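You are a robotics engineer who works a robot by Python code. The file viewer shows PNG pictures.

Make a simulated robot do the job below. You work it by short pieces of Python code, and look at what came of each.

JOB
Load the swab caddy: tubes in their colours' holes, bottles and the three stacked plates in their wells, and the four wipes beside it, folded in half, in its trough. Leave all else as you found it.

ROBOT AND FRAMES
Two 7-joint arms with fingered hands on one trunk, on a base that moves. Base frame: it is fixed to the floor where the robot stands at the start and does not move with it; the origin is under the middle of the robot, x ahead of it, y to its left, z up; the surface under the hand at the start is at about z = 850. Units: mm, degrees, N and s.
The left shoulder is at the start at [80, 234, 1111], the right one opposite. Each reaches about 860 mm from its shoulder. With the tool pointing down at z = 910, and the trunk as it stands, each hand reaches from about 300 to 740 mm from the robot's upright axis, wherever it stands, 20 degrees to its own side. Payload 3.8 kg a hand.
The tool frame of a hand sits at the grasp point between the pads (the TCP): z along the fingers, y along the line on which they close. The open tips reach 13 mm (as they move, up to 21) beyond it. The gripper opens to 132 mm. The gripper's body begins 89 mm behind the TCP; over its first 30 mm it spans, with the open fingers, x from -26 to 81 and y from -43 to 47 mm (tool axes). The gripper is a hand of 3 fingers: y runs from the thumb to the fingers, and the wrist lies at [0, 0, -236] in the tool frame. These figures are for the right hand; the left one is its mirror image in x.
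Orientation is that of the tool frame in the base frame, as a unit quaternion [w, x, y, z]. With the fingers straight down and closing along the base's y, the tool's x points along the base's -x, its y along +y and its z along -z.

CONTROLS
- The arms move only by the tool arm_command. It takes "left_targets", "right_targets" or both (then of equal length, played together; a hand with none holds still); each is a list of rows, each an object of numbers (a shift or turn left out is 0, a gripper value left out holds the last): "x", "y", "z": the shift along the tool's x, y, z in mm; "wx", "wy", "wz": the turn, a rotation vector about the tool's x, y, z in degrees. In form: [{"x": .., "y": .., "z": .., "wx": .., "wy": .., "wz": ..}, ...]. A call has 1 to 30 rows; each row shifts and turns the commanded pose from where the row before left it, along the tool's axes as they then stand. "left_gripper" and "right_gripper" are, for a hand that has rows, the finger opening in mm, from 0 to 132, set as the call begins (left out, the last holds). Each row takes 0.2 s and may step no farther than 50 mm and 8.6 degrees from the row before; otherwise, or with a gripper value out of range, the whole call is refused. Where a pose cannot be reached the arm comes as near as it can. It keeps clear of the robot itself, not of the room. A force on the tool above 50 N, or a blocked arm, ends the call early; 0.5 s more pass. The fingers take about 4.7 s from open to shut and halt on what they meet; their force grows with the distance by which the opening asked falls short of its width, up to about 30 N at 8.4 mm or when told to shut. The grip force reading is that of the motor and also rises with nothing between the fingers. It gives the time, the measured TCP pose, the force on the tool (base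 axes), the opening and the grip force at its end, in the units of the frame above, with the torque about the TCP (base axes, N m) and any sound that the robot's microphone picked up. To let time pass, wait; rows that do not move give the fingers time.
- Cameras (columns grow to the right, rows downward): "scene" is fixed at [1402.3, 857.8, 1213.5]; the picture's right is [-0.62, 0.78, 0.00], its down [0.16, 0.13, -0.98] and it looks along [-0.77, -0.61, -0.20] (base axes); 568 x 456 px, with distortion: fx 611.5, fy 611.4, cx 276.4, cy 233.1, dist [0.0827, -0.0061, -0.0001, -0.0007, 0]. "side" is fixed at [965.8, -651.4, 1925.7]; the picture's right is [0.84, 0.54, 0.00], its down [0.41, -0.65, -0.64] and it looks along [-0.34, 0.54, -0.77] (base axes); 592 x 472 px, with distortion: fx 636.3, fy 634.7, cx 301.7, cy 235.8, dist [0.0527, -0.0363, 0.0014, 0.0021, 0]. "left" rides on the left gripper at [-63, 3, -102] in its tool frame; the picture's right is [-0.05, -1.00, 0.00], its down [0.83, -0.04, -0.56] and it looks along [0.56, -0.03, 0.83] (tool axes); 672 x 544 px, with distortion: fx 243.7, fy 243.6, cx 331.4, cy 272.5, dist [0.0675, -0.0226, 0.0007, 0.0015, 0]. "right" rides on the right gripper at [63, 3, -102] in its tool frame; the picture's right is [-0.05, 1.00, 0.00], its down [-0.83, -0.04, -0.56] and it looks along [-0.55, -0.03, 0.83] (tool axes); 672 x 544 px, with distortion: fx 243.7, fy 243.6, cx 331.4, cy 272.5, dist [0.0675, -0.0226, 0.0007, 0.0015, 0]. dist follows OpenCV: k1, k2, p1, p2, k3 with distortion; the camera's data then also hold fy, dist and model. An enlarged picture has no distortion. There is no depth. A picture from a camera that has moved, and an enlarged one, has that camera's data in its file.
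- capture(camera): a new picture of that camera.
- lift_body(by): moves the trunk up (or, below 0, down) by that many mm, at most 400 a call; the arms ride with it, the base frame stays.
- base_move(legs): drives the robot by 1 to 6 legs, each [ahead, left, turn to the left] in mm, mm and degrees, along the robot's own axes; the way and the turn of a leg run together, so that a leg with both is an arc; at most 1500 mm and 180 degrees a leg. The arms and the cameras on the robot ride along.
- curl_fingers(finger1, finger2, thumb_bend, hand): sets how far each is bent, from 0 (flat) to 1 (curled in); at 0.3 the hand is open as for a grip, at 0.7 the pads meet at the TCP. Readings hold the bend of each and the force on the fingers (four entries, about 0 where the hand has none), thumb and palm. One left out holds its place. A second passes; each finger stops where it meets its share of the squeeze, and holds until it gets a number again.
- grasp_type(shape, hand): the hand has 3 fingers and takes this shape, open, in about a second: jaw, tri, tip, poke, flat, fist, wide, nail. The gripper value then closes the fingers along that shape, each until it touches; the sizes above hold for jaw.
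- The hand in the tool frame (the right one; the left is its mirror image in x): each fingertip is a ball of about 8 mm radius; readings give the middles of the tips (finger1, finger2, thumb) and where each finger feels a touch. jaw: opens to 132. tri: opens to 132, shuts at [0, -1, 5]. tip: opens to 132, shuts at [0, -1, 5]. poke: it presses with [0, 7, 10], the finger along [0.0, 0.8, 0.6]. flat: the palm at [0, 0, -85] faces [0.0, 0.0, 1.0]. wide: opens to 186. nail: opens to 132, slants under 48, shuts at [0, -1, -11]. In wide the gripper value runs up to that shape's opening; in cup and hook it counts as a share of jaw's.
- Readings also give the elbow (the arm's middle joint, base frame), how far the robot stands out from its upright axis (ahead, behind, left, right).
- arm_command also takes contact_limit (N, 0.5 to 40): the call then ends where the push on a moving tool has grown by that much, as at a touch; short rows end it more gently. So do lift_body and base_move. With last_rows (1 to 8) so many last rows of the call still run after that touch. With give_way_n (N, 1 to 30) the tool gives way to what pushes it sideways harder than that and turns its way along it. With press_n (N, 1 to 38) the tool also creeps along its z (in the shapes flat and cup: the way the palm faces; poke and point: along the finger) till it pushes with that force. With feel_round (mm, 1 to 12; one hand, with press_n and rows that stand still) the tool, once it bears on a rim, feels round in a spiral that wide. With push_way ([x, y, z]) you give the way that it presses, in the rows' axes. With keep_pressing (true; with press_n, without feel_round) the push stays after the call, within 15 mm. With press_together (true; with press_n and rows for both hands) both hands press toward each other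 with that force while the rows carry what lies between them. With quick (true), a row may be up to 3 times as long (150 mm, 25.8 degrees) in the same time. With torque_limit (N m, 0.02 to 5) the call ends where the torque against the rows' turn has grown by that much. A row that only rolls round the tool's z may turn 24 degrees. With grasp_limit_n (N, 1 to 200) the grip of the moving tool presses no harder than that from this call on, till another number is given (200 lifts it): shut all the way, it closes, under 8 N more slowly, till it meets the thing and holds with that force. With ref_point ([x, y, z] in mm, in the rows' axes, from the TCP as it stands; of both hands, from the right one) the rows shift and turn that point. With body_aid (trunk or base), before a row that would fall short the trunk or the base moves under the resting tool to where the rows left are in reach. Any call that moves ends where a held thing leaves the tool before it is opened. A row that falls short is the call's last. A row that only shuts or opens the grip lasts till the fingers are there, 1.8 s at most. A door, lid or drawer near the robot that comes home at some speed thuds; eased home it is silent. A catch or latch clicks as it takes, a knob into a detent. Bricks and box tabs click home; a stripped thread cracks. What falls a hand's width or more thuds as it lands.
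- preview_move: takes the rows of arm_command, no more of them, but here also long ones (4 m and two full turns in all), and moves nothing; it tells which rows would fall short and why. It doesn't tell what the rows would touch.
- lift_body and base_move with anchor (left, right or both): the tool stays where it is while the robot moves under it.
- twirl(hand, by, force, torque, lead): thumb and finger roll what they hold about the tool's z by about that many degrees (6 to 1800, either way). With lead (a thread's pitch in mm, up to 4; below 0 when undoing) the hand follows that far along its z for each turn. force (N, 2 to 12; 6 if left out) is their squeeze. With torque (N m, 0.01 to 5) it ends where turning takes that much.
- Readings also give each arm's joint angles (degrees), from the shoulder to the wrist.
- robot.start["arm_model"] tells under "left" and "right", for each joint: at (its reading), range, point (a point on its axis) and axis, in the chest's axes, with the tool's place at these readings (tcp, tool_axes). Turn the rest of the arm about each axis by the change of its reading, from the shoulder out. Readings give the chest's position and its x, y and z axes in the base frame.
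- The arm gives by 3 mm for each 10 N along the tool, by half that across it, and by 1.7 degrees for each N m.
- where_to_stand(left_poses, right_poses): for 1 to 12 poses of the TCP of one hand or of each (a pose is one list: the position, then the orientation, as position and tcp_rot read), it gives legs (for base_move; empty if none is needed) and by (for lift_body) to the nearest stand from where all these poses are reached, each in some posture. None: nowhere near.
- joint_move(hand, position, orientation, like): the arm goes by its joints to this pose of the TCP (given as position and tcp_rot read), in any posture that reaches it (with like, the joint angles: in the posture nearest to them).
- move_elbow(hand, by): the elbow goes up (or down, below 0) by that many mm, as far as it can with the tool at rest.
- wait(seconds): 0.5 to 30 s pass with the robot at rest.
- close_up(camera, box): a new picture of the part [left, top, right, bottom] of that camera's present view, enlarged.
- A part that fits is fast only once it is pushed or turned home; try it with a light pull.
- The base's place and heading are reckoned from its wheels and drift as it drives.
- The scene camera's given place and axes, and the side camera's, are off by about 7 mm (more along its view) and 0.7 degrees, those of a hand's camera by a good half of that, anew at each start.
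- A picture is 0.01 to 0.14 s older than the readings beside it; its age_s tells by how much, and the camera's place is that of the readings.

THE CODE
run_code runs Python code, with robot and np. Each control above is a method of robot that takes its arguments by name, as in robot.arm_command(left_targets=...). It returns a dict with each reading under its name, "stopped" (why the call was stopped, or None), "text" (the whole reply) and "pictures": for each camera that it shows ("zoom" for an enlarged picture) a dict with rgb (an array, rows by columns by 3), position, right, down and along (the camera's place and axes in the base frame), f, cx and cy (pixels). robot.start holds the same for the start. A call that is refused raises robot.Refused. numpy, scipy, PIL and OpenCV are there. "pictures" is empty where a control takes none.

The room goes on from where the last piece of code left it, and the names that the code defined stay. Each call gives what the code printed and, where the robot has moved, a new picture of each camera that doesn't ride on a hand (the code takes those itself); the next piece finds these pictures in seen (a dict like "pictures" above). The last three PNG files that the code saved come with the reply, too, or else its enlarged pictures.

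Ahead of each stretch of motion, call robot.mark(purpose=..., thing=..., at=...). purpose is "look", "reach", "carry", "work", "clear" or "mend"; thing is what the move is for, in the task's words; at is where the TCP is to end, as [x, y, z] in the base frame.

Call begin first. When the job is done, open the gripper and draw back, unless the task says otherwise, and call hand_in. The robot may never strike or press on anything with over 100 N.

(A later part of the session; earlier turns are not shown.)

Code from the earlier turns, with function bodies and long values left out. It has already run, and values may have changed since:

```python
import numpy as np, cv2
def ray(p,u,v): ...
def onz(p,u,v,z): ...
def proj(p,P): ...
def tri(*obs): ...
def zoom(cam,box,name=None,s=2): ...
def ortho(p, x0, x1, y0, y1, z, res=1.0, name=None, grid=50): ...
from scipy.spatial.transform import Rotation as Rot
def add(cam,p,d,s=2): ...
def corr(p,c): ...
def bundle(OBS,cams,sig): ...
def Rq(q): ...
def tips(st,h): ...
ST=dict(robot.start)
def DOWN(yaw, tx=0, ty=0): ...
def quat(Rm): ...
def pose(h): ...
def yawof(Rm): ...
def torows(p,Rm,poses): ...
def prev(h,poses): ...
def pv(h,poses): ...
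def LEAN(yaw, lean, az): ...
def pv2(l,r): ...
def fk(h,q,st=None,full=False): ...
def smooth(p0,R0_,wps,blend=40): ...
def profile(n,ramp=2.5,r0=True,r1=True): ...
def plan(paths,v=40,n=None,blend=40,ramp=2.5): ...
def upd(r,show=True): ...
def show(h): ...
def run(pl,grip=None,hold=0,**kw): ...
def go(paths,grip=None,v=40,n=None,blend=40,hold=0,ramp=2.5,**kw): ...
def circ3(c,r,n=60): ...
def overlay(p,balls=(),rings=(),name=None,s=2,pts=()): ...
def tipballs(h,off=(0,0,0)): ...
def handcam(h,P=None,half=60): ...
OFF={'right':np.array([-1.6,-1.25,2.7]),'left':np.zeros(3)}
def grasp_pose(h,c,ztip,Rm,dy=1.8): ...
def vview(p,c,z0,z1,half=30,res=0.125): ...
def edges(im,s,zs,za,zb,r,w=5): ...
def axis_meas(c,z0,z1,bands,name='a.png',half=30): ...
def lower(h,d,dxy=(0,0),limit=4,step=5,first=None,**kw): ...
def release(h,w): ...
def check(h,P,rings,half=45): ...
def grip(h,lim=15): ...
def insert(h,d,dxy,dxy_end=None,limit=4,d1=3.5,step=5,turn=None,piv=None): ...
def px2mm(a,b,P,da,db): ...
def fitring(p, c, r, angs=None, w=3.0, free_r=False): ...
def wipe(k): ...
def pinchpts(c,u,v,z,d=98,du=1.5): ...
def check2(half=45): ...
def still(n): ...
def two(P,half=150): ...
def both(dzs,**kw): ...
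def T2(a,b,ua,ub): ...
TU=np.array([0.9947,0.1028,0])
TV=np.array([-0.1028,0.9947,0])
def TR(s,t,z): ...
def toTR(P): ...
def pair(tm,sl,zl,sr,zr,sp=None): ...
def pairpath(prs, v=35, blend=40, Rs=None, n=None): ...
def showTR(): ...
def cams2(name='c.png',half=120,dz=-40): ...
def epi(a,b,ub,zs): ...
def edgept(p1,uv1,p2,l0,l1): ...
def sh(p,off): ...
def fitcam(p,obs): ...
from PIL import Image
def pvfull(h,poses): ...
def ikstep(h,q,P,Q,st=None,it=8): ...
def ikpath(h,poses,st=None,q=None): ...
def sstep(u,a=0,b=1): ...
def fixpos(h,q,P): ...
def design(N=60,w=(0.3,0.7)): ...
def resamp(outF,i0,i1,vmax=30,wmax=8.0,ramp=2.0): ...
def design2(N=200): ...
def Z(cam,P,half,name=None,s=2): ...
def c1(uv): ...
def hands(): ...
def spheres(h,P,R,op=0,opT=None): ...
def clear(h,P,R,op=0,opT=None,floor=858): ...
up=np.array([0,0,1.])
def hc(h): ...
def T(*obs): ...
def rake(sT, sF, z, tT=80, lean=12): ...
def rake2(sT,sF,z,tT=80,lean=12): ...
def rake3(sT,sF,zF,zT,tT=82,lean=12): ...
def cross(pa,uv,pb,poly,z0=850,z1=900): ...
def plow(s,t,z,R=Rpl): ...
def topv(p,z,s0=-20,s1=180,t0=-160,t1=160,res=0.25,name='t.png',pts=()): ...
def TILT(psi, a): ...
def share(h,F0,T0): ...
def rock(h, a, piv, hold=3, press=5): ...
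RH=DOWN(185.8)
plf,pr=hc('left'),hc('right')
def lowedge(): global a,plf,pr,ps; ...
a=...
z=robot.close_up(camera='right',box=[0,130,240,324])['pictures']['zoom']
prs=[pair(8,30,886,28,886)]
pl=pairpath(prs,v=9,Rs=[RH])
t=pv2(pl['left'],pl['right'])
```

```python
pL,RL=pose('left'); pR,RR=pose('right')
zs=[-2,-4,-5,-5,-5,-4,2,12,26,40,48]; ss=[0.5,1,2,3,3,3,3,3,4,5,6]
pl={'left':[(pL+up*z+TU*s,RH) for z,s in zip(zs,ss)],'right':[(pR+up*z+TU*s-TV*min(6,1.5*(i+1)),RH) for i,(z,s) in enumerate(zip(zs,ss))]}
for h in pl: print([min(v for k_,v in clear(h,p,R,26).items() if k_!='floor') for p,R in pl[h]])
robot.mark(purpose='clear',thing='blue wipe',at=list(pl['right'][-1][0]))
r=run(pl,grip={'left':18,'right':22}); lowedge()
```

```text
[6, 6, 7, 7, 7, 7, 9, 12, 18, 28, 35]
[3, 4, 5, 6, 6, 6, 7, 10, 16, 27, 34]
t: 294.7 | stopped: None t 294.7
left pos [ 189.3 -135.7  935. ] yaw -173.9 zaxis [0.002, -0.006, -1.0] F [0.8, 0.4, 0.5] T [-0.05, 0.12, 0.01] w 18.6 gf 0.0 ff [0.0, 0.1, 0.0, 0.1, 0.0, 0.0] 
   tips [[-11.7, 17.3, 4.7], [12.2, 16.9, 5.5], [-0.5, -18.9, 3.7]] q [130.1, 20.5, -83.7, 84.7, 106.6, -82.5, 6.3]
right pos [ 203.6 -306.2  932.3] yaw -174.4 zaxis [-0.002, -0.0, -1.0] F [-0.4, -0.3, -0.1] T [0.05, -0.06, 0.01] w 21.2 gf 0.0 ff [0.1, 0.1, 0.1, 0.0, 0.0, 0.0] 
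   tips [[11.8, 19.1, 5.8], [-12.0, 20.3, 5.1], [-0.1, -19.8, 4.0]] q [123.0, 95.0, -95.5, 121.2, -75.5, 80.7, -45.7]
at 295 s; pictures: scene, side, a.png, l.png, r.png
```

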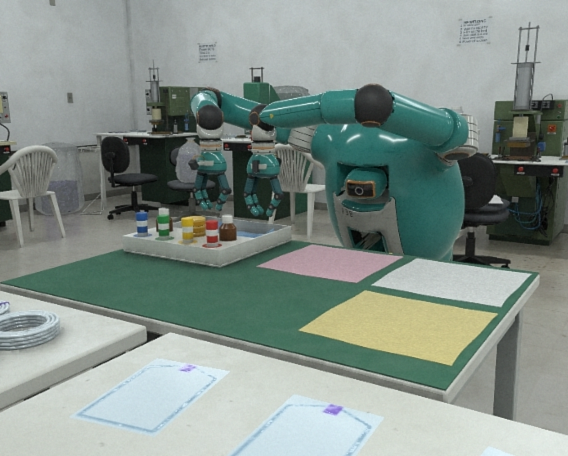

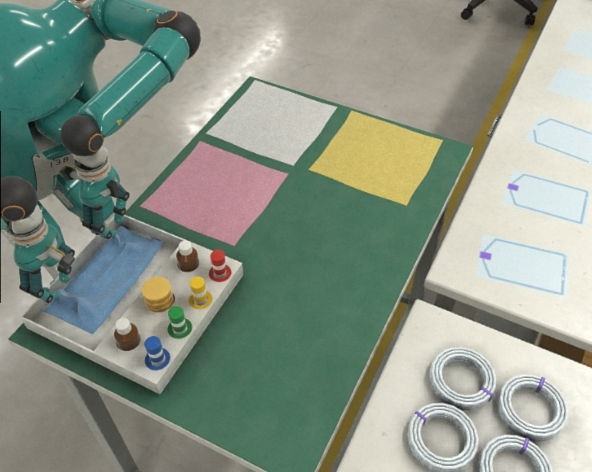

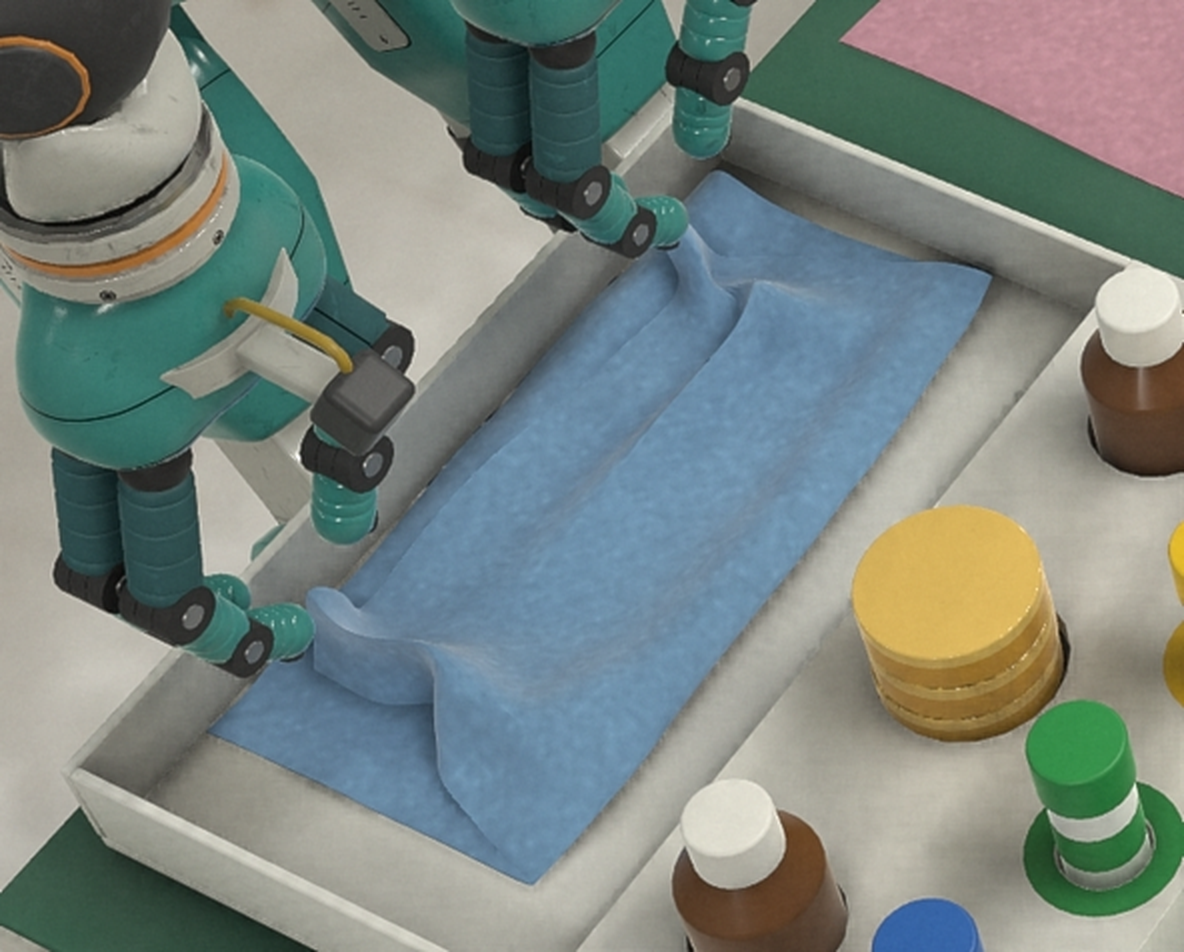

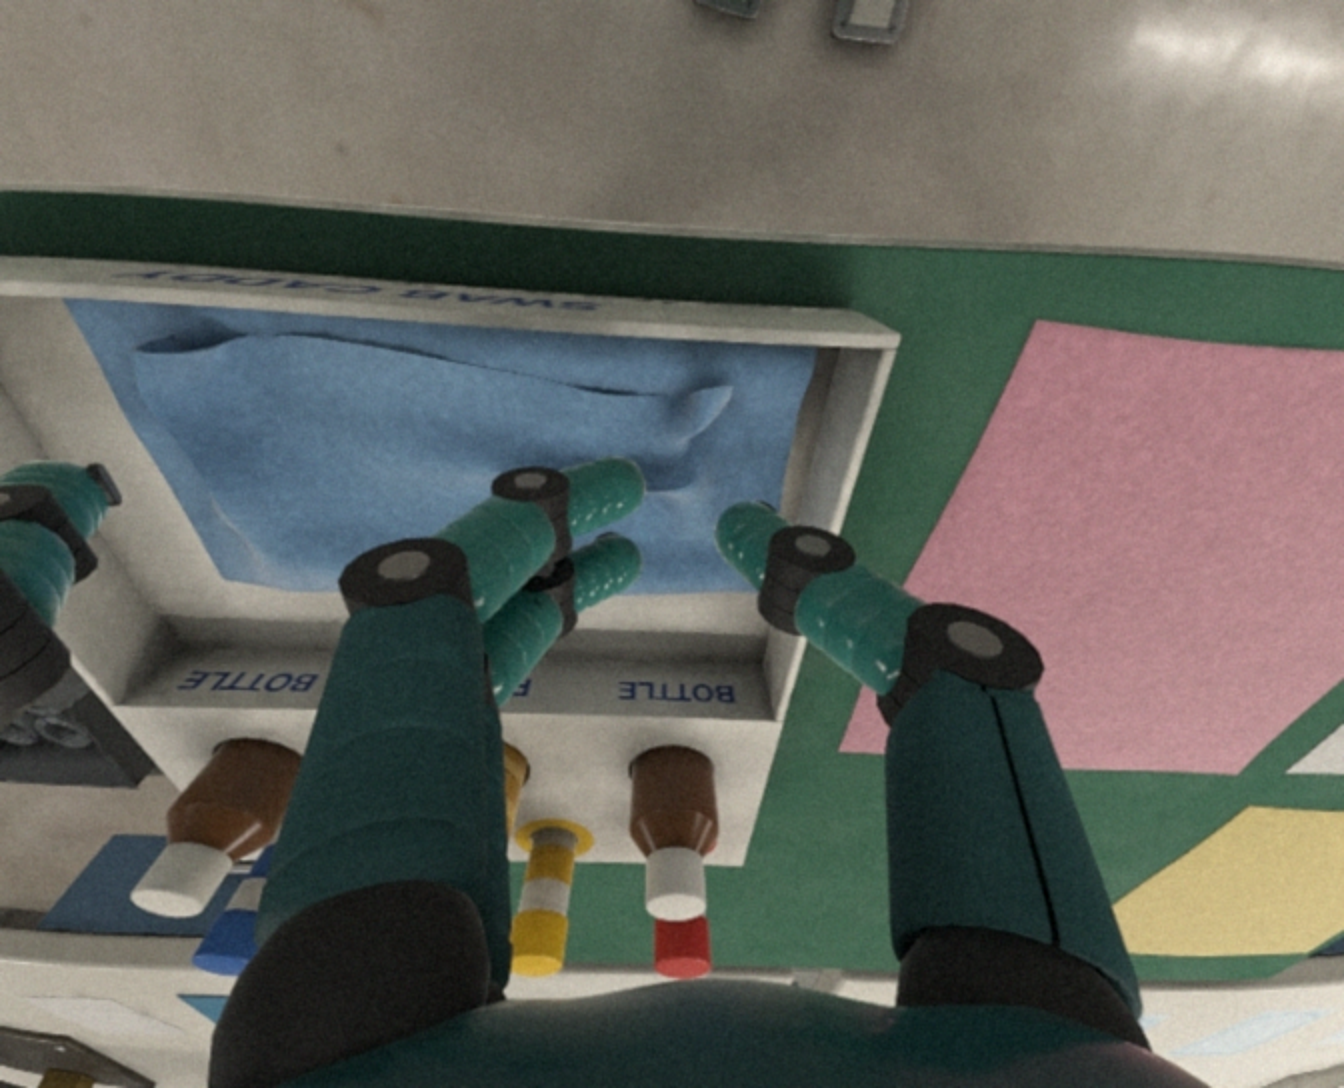

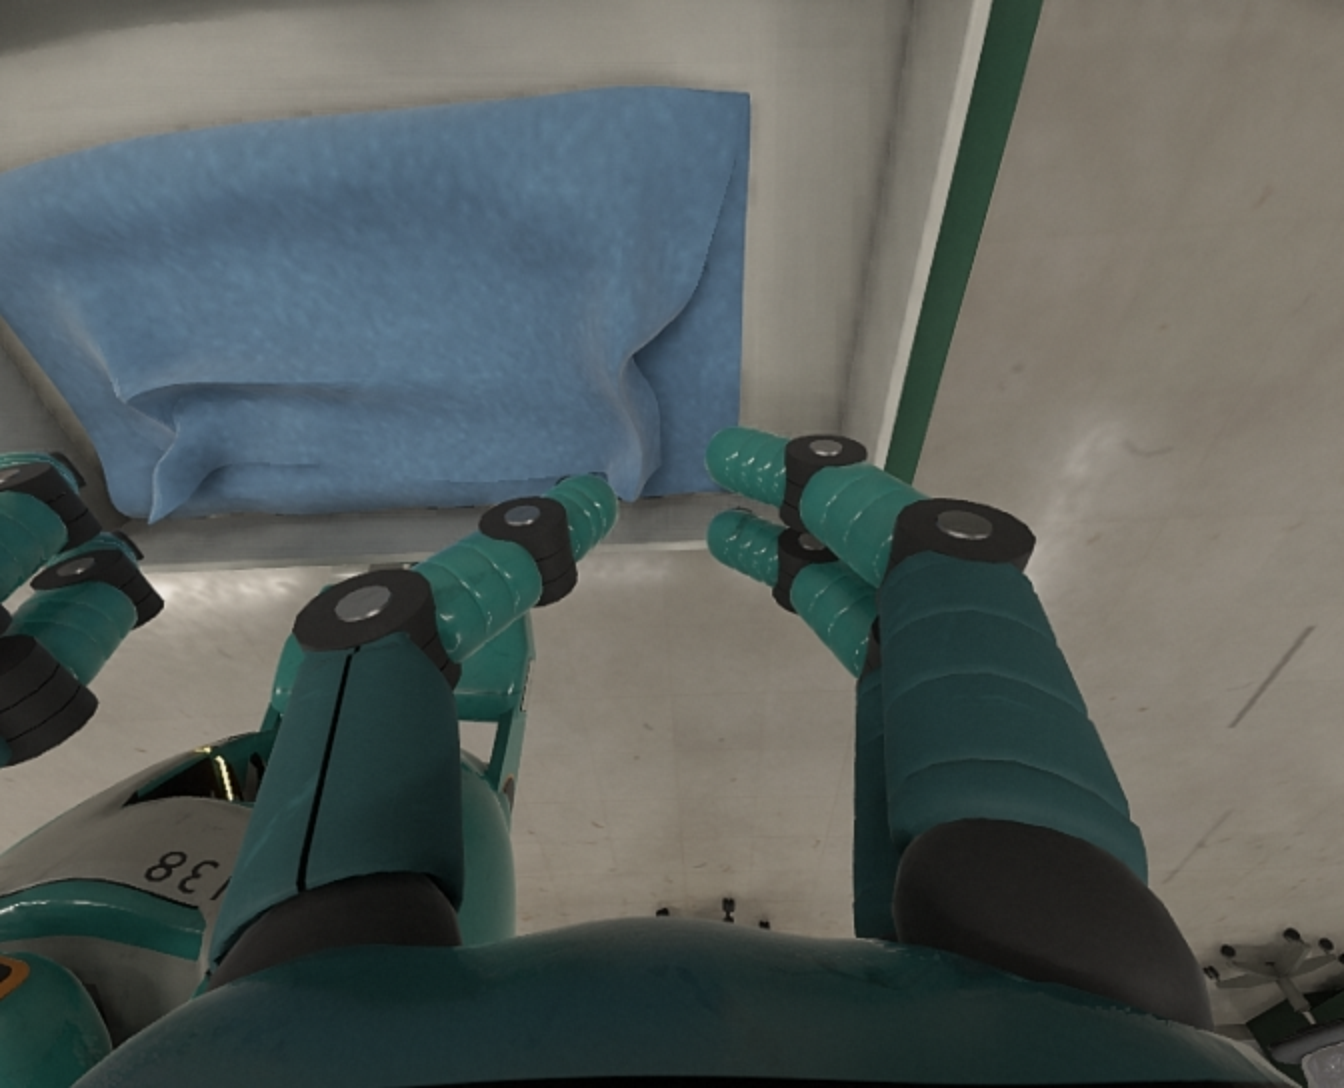

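```python
aR=Z('side',TR(35,-75,870),45,'a.png')
z=robot.close_up(camera='left',box=[20,130,420,310])['pictures']['zoom']; print(z['rgb'].shape); zl=z; Image.fromarray(z['rgb']).resize((z['rgb'].shape[1]*2,z['rgb'].shape[0]*2),Image.BICUBIC).save('l.png')
z=robot.close_up(camera='right',box=[0,120,400,290])['pictures']['zoom']; zr=z; Image.fromarray(z['rgb']).resize((z['rgb'].shape[1]*2,z['rgb'].shape[0]*2),Image.BICUBIC).save('r.png')
```

```text
(544, 672, 3)
at 295 s; pictures: a.png, l.png, r.png
```

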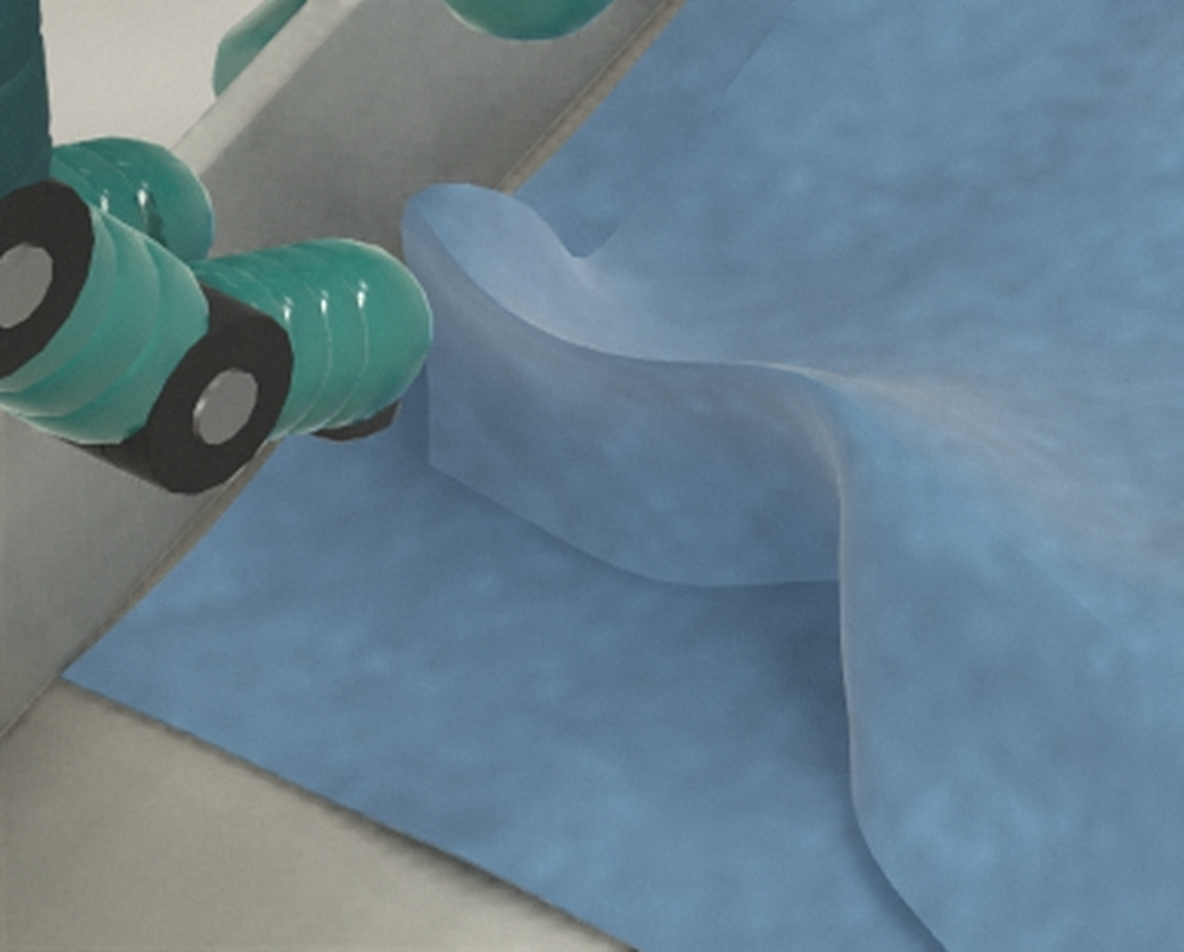

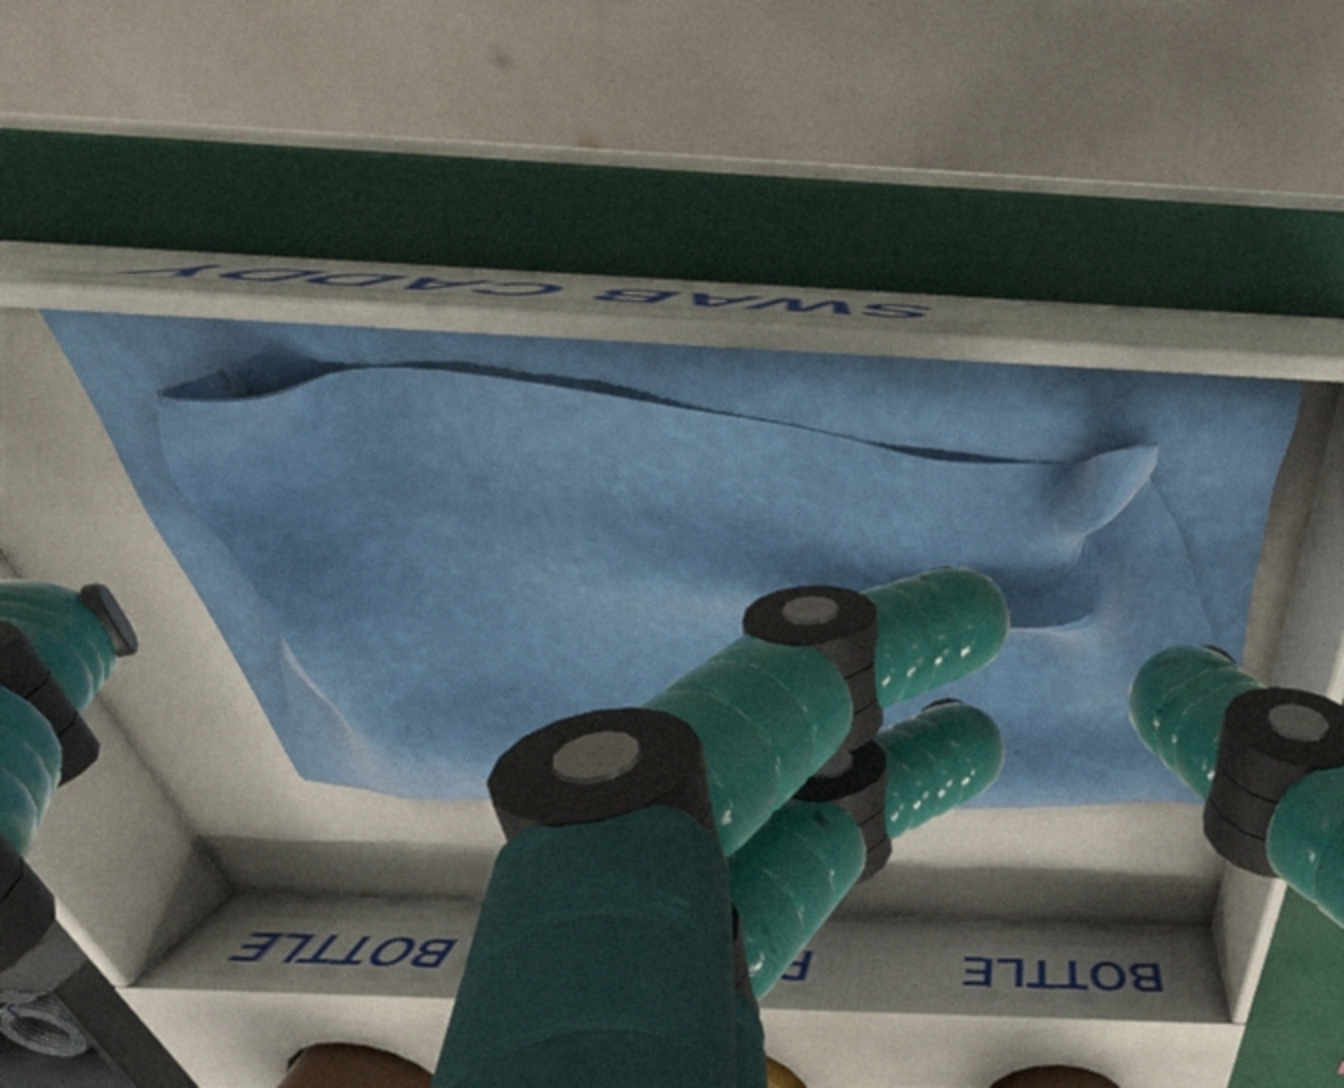

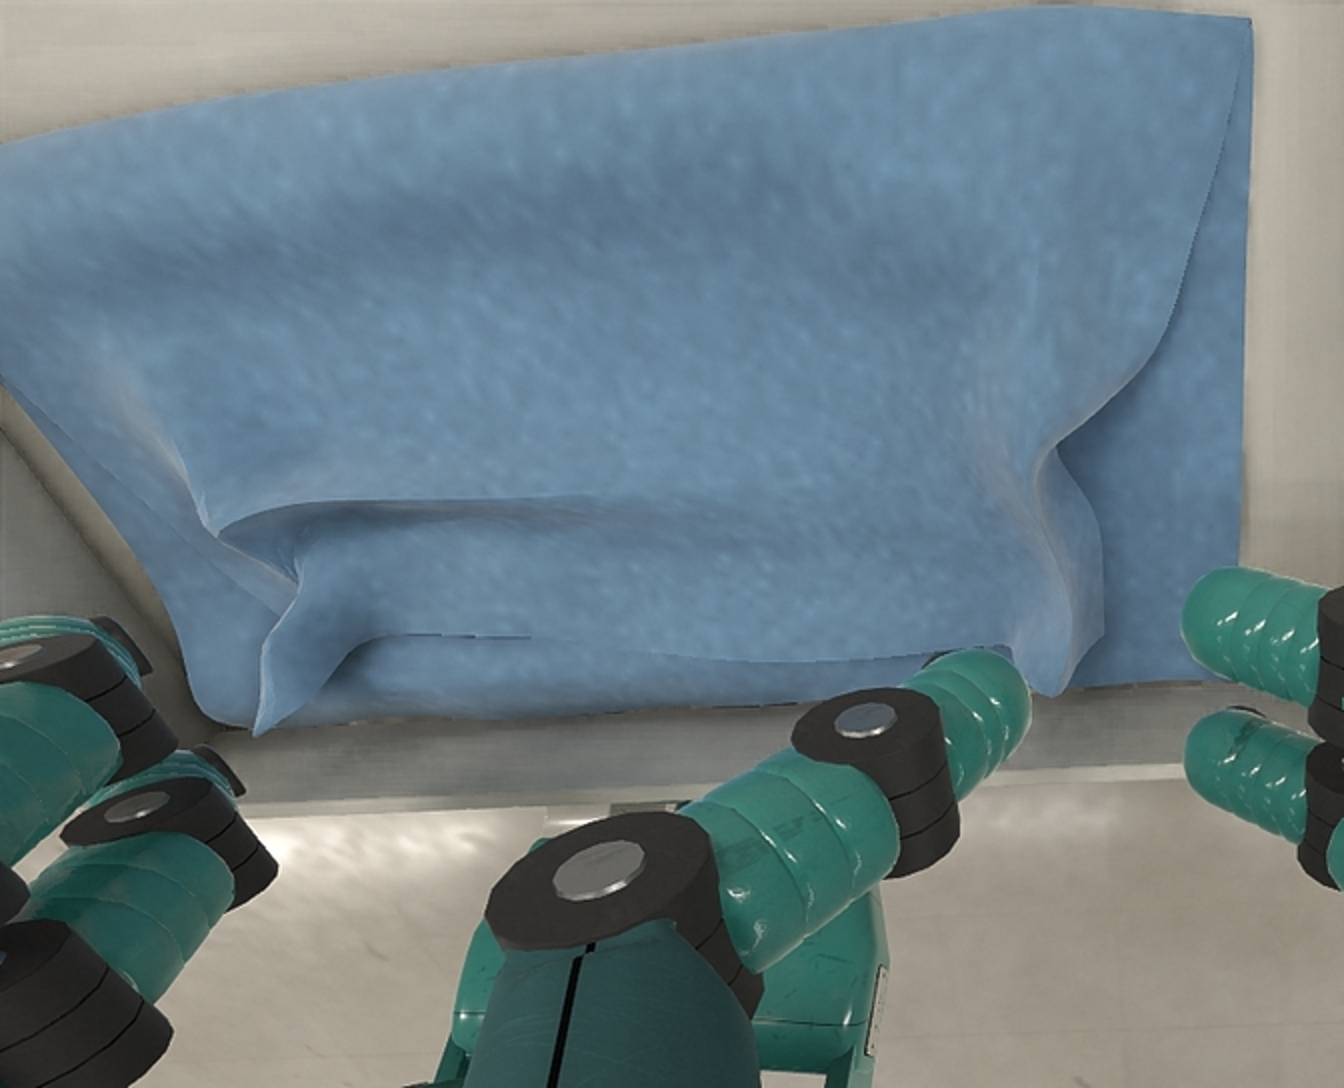

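```python
aL=Z('side',TR(35,100,870),45,'a.png'); bL=Z('scene',TR(30,20,880),100,'b.png')
```

```text
at 295 s; pictures: a.png, b.png
```

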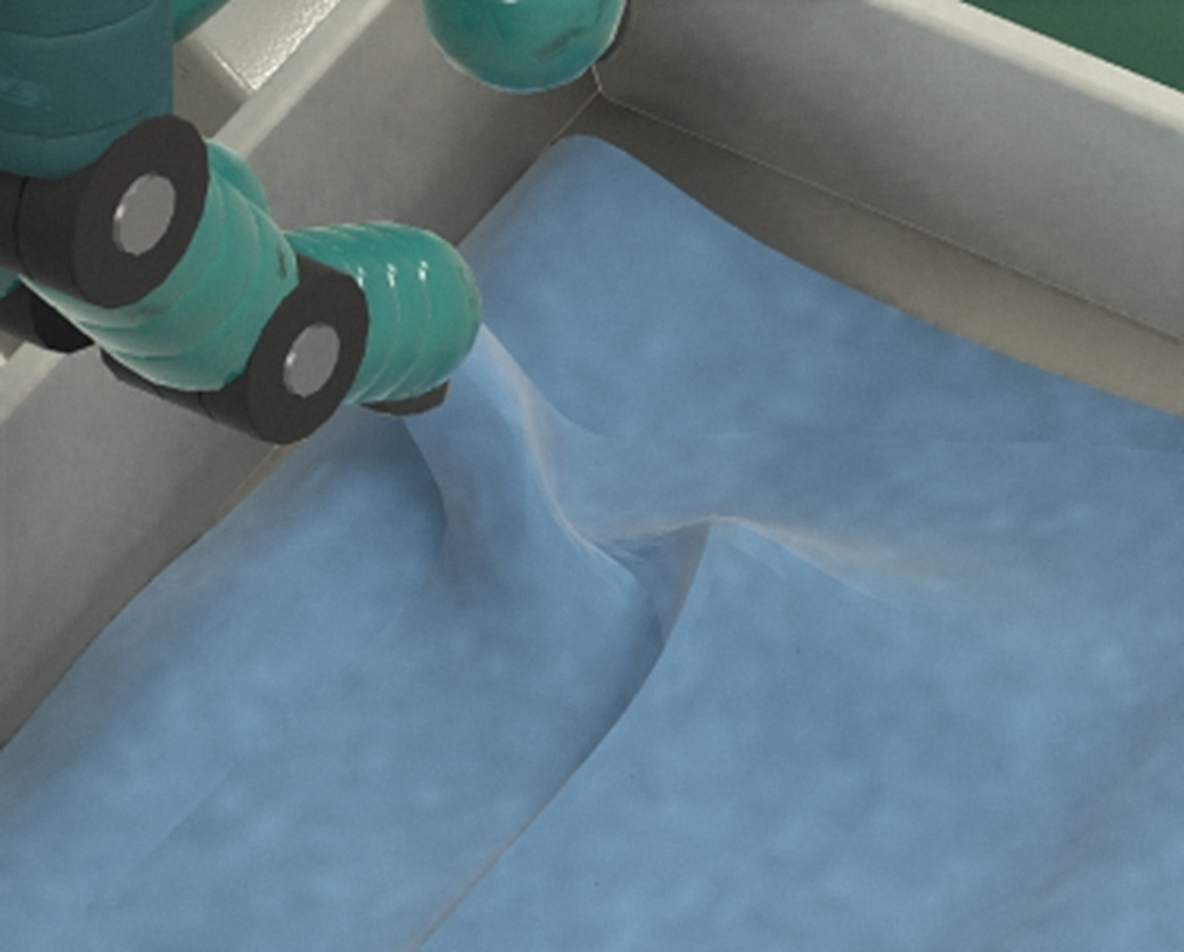

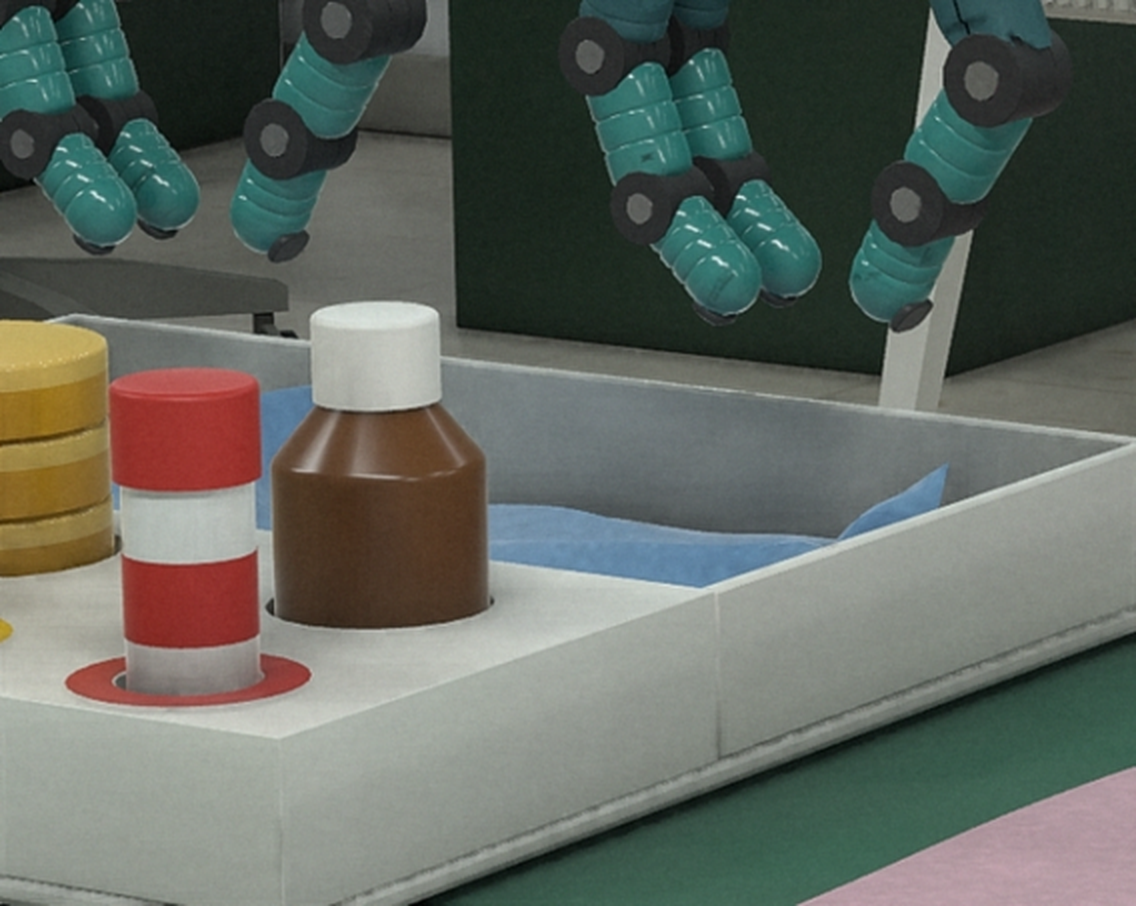

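```python
zl2=dict(zl); zl2['position']=np.array(zl['position'])+OFF['left']; zr2=dict(zr); zr2['position']=np.array(zr['position'])+OFF['right']
print('R corner',T((aR,(430,465)),(zr2,(1103,635))),T((aR,(430,465)),(zl2,(225,371))))
print('R crest near',T((aR,(425,190)),(zr2,(1055,695))),T((aR,(425,190)),(zl2,(160,393))))
print('R crest far',T((aR,(835,400)),(zr2,(1040,470))))
print('R flap edge',T((aR,(680,585)),(zr2,(1100,530))))
print('R lower corner',toTR(onz(aR,*c1((62,680)),859)))
print('L peak',T((zl2,(1157,447)),(bL,(945,467))),T((zr2,(255,738)),(bL,(945,467))))
for uv in((1150,478),(1185,555),(1215,630),(1085,535),(1060,463),(900,447),(700,408),(400,367)): print('L',uv,toTR(onz(zl2,*c1(uv),861)))
for uv in((600,435),(800,435),(1100,447)): print('L side edge',toTR(onz(aL,*c1(uv),861)))
print('L foot',T((aL,(600,548)),(zr2,(297,580))),'apex',T((aL,(712,520)),(zr2,(217,535))))
for uv in((580,135),(760,240),(1100,390)): print('L lower',toTR(onz(aL,*c1(uv),861)))
print('folds',toTR(onz(a,*c1((533,885)),860)),toTR(onz(a,*c1((992,272)),860)),toTR(onz(a,*c1((790,570)),862)))
```

```text
R corner (array([ 15.1, -75.9, 861.2]), [1.4, 1.4]) (array([ 16.3, -74.8, 860.5]), [3.1, 3.1])
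R crest near (array([ 18.1, -66.7, 893.3]), [1.0, 1.0]) (array([ 14.4, -63.3, 886.6]), [2.3, 2.3])
R crest far (array([ 60.2, -67.2, 889.5]), [0.2, 0.2])
R flap edge (array([ 39.6, -75.8, 858.6]), [0.2, 0.2])
R lower corner [  -1.7 -107.6  859. ]
L peak (array([ 15.7, 108.4, 885.1]), [0.2, 0.2]) (array([ 12.5, 106.2, 883.7]), [0.7, 0.7])
L (1150, 478) [ 28.9 111.1 861. ]
L (1185, 555) [ 45.4 121.  861. ]
L (1215, 630) [ 63.4 130.7 861. ]
L (1085, 535) [ 42.1  98.7 861. ]
L (1060, 463) [ 26.9  92.2 861. ]
L (900, 447) [ 25.5  59.4 861. ]
L (700, 408) [ 20.   19.8 861. ]
L (400, 367) [ 15.6 -37.3 861. ]
L side edge [ 25.5 110.1 861. ]
L side edge [ 42.1 118.4 861. ]
L side edge [ 67.9 129.6 861. ]
L foot (array([ 40. ,  94. , 867.6]), [1.6, 1.6]) apex (array([ 52. ,  97.2, 874.6]), [1.7, 1.7])
L lower [  1.5 139.2 861. ]
L lower [ 24.5 136.1 861. ]
L lower [ 63.8 135.2 861. ]
folds [ 119.1 -106.8  860. ] [107.  144.3 860. ] [120.3  17.  862. ]
at 295 s; pictures: none, as the robot has not moved
```

```python
RsR=LEAN(185.8,10,95.8); fR=np.array([0,19.7,5.4])
RsL=Rot.from_rotvec(np.radians(15)*TU).as_matrix()@LEAN(268,12,-2); fL=np.array([0,-30.7,4.1])
print('left z axis (s,t,z)',RsL[:,2]@TU,RsL[:,2]@TV,RsL[2,2])
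def sR(s,t,z): return TR(s,t,z)-RsR@fR-OFF['right'],RsR
def sL(s,t,z): return TR(s,t,z)-RsL@fL-OFF['left'],RsL
print('right thumb',toTR(sR(30,-62,870)[0]+OFF['right']+RsR@np.array([0,-19.8,4])))
print('left fingers',[toTR(sL(40,113,870)[0]+OFF['left']+RsL@np.array([x,30,6])) for x in(-12,12)])
for q in(sR(30,-62,870),sR(30,-97,869)): print(clear('right',*q,32))
for q in(sL(41,112,870),sL(41,131,869)): print(clear('left',*q,53))
plL=plan({'left':[sL(48,104,925)+(20,),sL(42,112,895)+(8,),sL(41,112,873)]},n=16)['left']
plR=plan({'right':[sR(31,-88,912)+(8,),sR(30,-86,899)+(6,),sR(30,-62,873)]},n=16)['right']
print(pv2(plL,plR)); print([min(v for k_,v in clear('left',p,R,53).items() if k_!='floor') for p,R in plL]); print(max(np.linalg.norm([r_['wx'],r_['wy'],r_['wz']]) for r_ in torows(*pose('left'),plL)))
def gap(l,r,opl,opr):
    A_,ra=spheres('left',l[0]+OFF['left'],l[1],opl); B_,rb=spheres('right',r[0]+OFF['right'],r[1],opr)
    return round(float((np.linalg.norm(A_[:,None]-B_[None],axis=2)-ra[:,None]-rb[None]).min()))
print([gap(l,r_,53,32) for l,r_ in zip(plL,plR)])
```

```text
left z axis (s,t,z) 0.20593785776490128 0.22555811414413568 -0.9522146586793663
right thumb [ 30.1 -23.3 878.2]
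left fingers [array([ 97.6,  90.8, 875.2]), array([100.9, 113.8, 881.3])]
{'near': 4, 'side': 33, 'deck': 92, 'items': 81, 'floor': 3}
{'near': 4, 'side': 2, 'deck': 91, 'items': 75, 'floor': 2}
{'near': -3, 'side': 20, 'deck': 35, 'items': 43, 'floor': 2}
{'near': -4, 'side': 1, 'deck': 34, 'items': 44, 'floor': 1}
every row is in reach
[36, 36, 36, 36, 36, 36, 36, 37, 38, 38, 37, 35, 34, 23, 6, -1]
6.631691026711382
[28, 27, 28, 31, 35, 42, 49, 54, 47, 41, 32, 23, 16, 13, 6, 1]
at 295 s; pictures: scene, side
```

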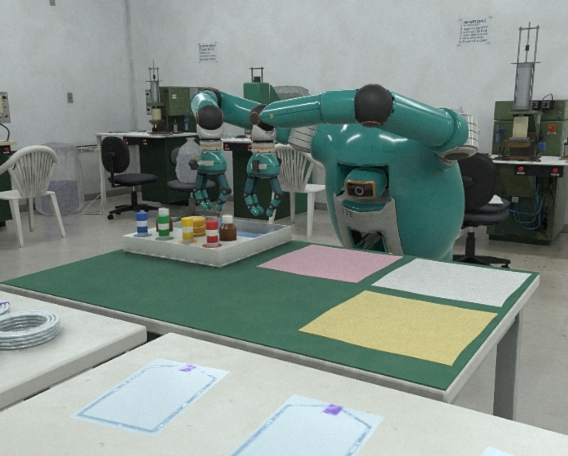

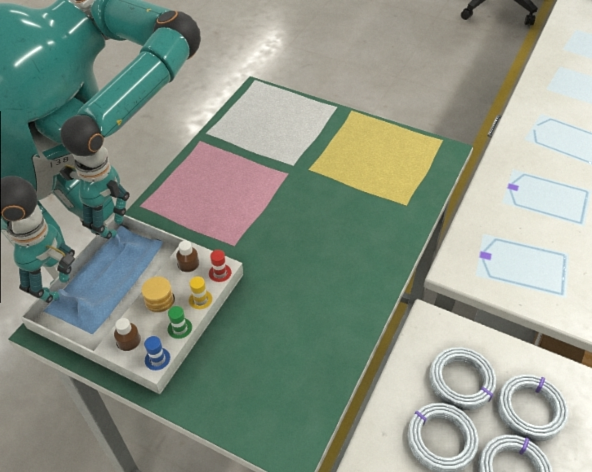

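```python
def spheres(h,P,R,op=0,opT=None):
    opT=op if opT is None else opT
    S=[]
    chain=[(3,5,8.5,1),(12,-2,9,.93),(21,-10,11,.8),(28,-22,10,.68),(34,-35,12,.55),(33,-52,11.5,.35),(32,-70,11.5,.15)]
    for y,z,r,k in chain:
        for x in(-12,12): S.append((x,y+op/2*k,z,r+0.5))
        S.append((0,-y-opT/2*k,z,r+0.5))
    sg=1 if h=='right' else -1
    S+= [(0,0,-112,47),(0,0,-160,42),(0,0,-236,50),(63*sg,3,-110,24),(-45*sg,0,-120,22)]
    S=np.array(S); return np.array([toTR(P+R@s[:3]) for s in S]),S[:,3]
RsR=LEAN(185.8,13,95.8); RsL=Rot.from_rotvec(np.radians(10)*TU).as_matrix()@LEAN(266,13,-4)
print('left fingers',[toTR(sL(40,113,870)[0]+OFF['left']+RsL@np.array([x,30,6])) for x in(-12,12)])
for q in(sR(30,-62,870),sR(30,-96,869)): print(clear('right',*q,32))
for q in(sL(43,113,870),sL(43,130,869)): print(clear('left',*q,53))
plL=plan({'left':[sL(48,104,925)+(20,),sL(44,113,895)+(8,),sL(43,113,873)]},n=16)['left']
plR=plan({'right':[sR(31,-88,912)+(8,),sR(30,-86,899)+(6,),sR(30,-62,873)]},n=16)['right']
t=pv2(plL,plR); g=[gap(l,r_,53,32) for l,r_ in zip(plL,plR)]; cl=[min(v for k_,v in clear(h,p,R,o).items() if k_!='floor') for h,pl_,o in(('left',plL,53),('right',plR,32)) for p,R in pl_]; print(t,g,cl)
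if t.startswith('every') and min(g)>10 and min(cl)>=3:
    robot.mark(purpose='mend',thing='blue wipe',at=list(plR[-1][0]))
    r=run({'left':plL,'right':plR},grip={'left':44})
    Fs={h:(np.array(ST[h+'_force']),np.array(ST[h+'_wrist_torque'])) for h in('left','right')}
    for h in('left','right'): print([toTR(t_+OFF[h]) for t_ in tips(ST,h)])
    lowedge()
```

```text
left fingers [array([ 96.6,  89.2, 877.8]), array([100.7, 112.5, 881.9])]
{'near': 6, 'side': 40, 'deck': 93, 'items': 81, 'floor': 4}
{'near': 6, 'side': 8, 'deck': 93, 'items': 77, 'floor': 3}
{'near': 9, 'side': 20, 'deck': 40, 'items': 55, 'floor': 2}
{'near': 8, 'side': 3, 'deck': 40, 'items': 57, 'floor': 1}
every row is in reach [51, 51, 51, 53, 56, 61, 66, 70, 65, 59, 52, 43, 35, 32, 30, 25] [36, 36, 36, 36, 36, 36, 37, 37, 38, 38, 39, 40, 39, 30, 16, 11, 34, 32, 30, 28, 27, 25, 23, 21, 20, 15, 10, 9, 7, 6, 6, 6]
t: 298.3 | stopped: None t 298.3
left pos [ 222.4 -114.8  883.5] yaw -96.3 zaxis [0.202, 0.155, -0.967] F [0.9, 0.3, 0.3] T [-0.04, 0.14, 0.02] w 44.2 gf 0.0 ff [0.0, 0.1, 0.1, 0.0, 0.1, 0.0] 
   tips [[-12.6, 29.6, 4.9], [11.8, 29.6, 5.4], [-0.3, -31.2, 3.9]] q [135.9, 15.1, -99.1, 84.5, 102.2, -76.6, 88.2]
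right pos [ 196.8 -272.4  880. ] yaw -174.1 zaxis [-0.025, 0.224, -0.974] F [-0.2, 0.1, 0.0] T [-0.02, -0.04, 0.0] w 21.2 gf 0.1 ff [0.0, 0.0, 0.1, 0.0, 0.1, 0.0] 
   tips [[11.8, 19.1, 5.8], [-12.0, 20.3, 5.1], [-0.1, -19.8, 4.0]] q [117.0, 95.5, -100.0, 121.6, -71.1, 64.2, -51.6]
[array([ 98.4,  88.4, 881.1]), array([102.7, 112.1, 884.9]), array([ 41.9, 112.7, 872.8])]
[array([ 42.1, -61.5, 872. ]), array([ 18.3, -62.8, 872.5]), array([ 30.2, -24. , 882.6])]
at 298 s; pictures: scene, side, a.png, l.png, r.png
```

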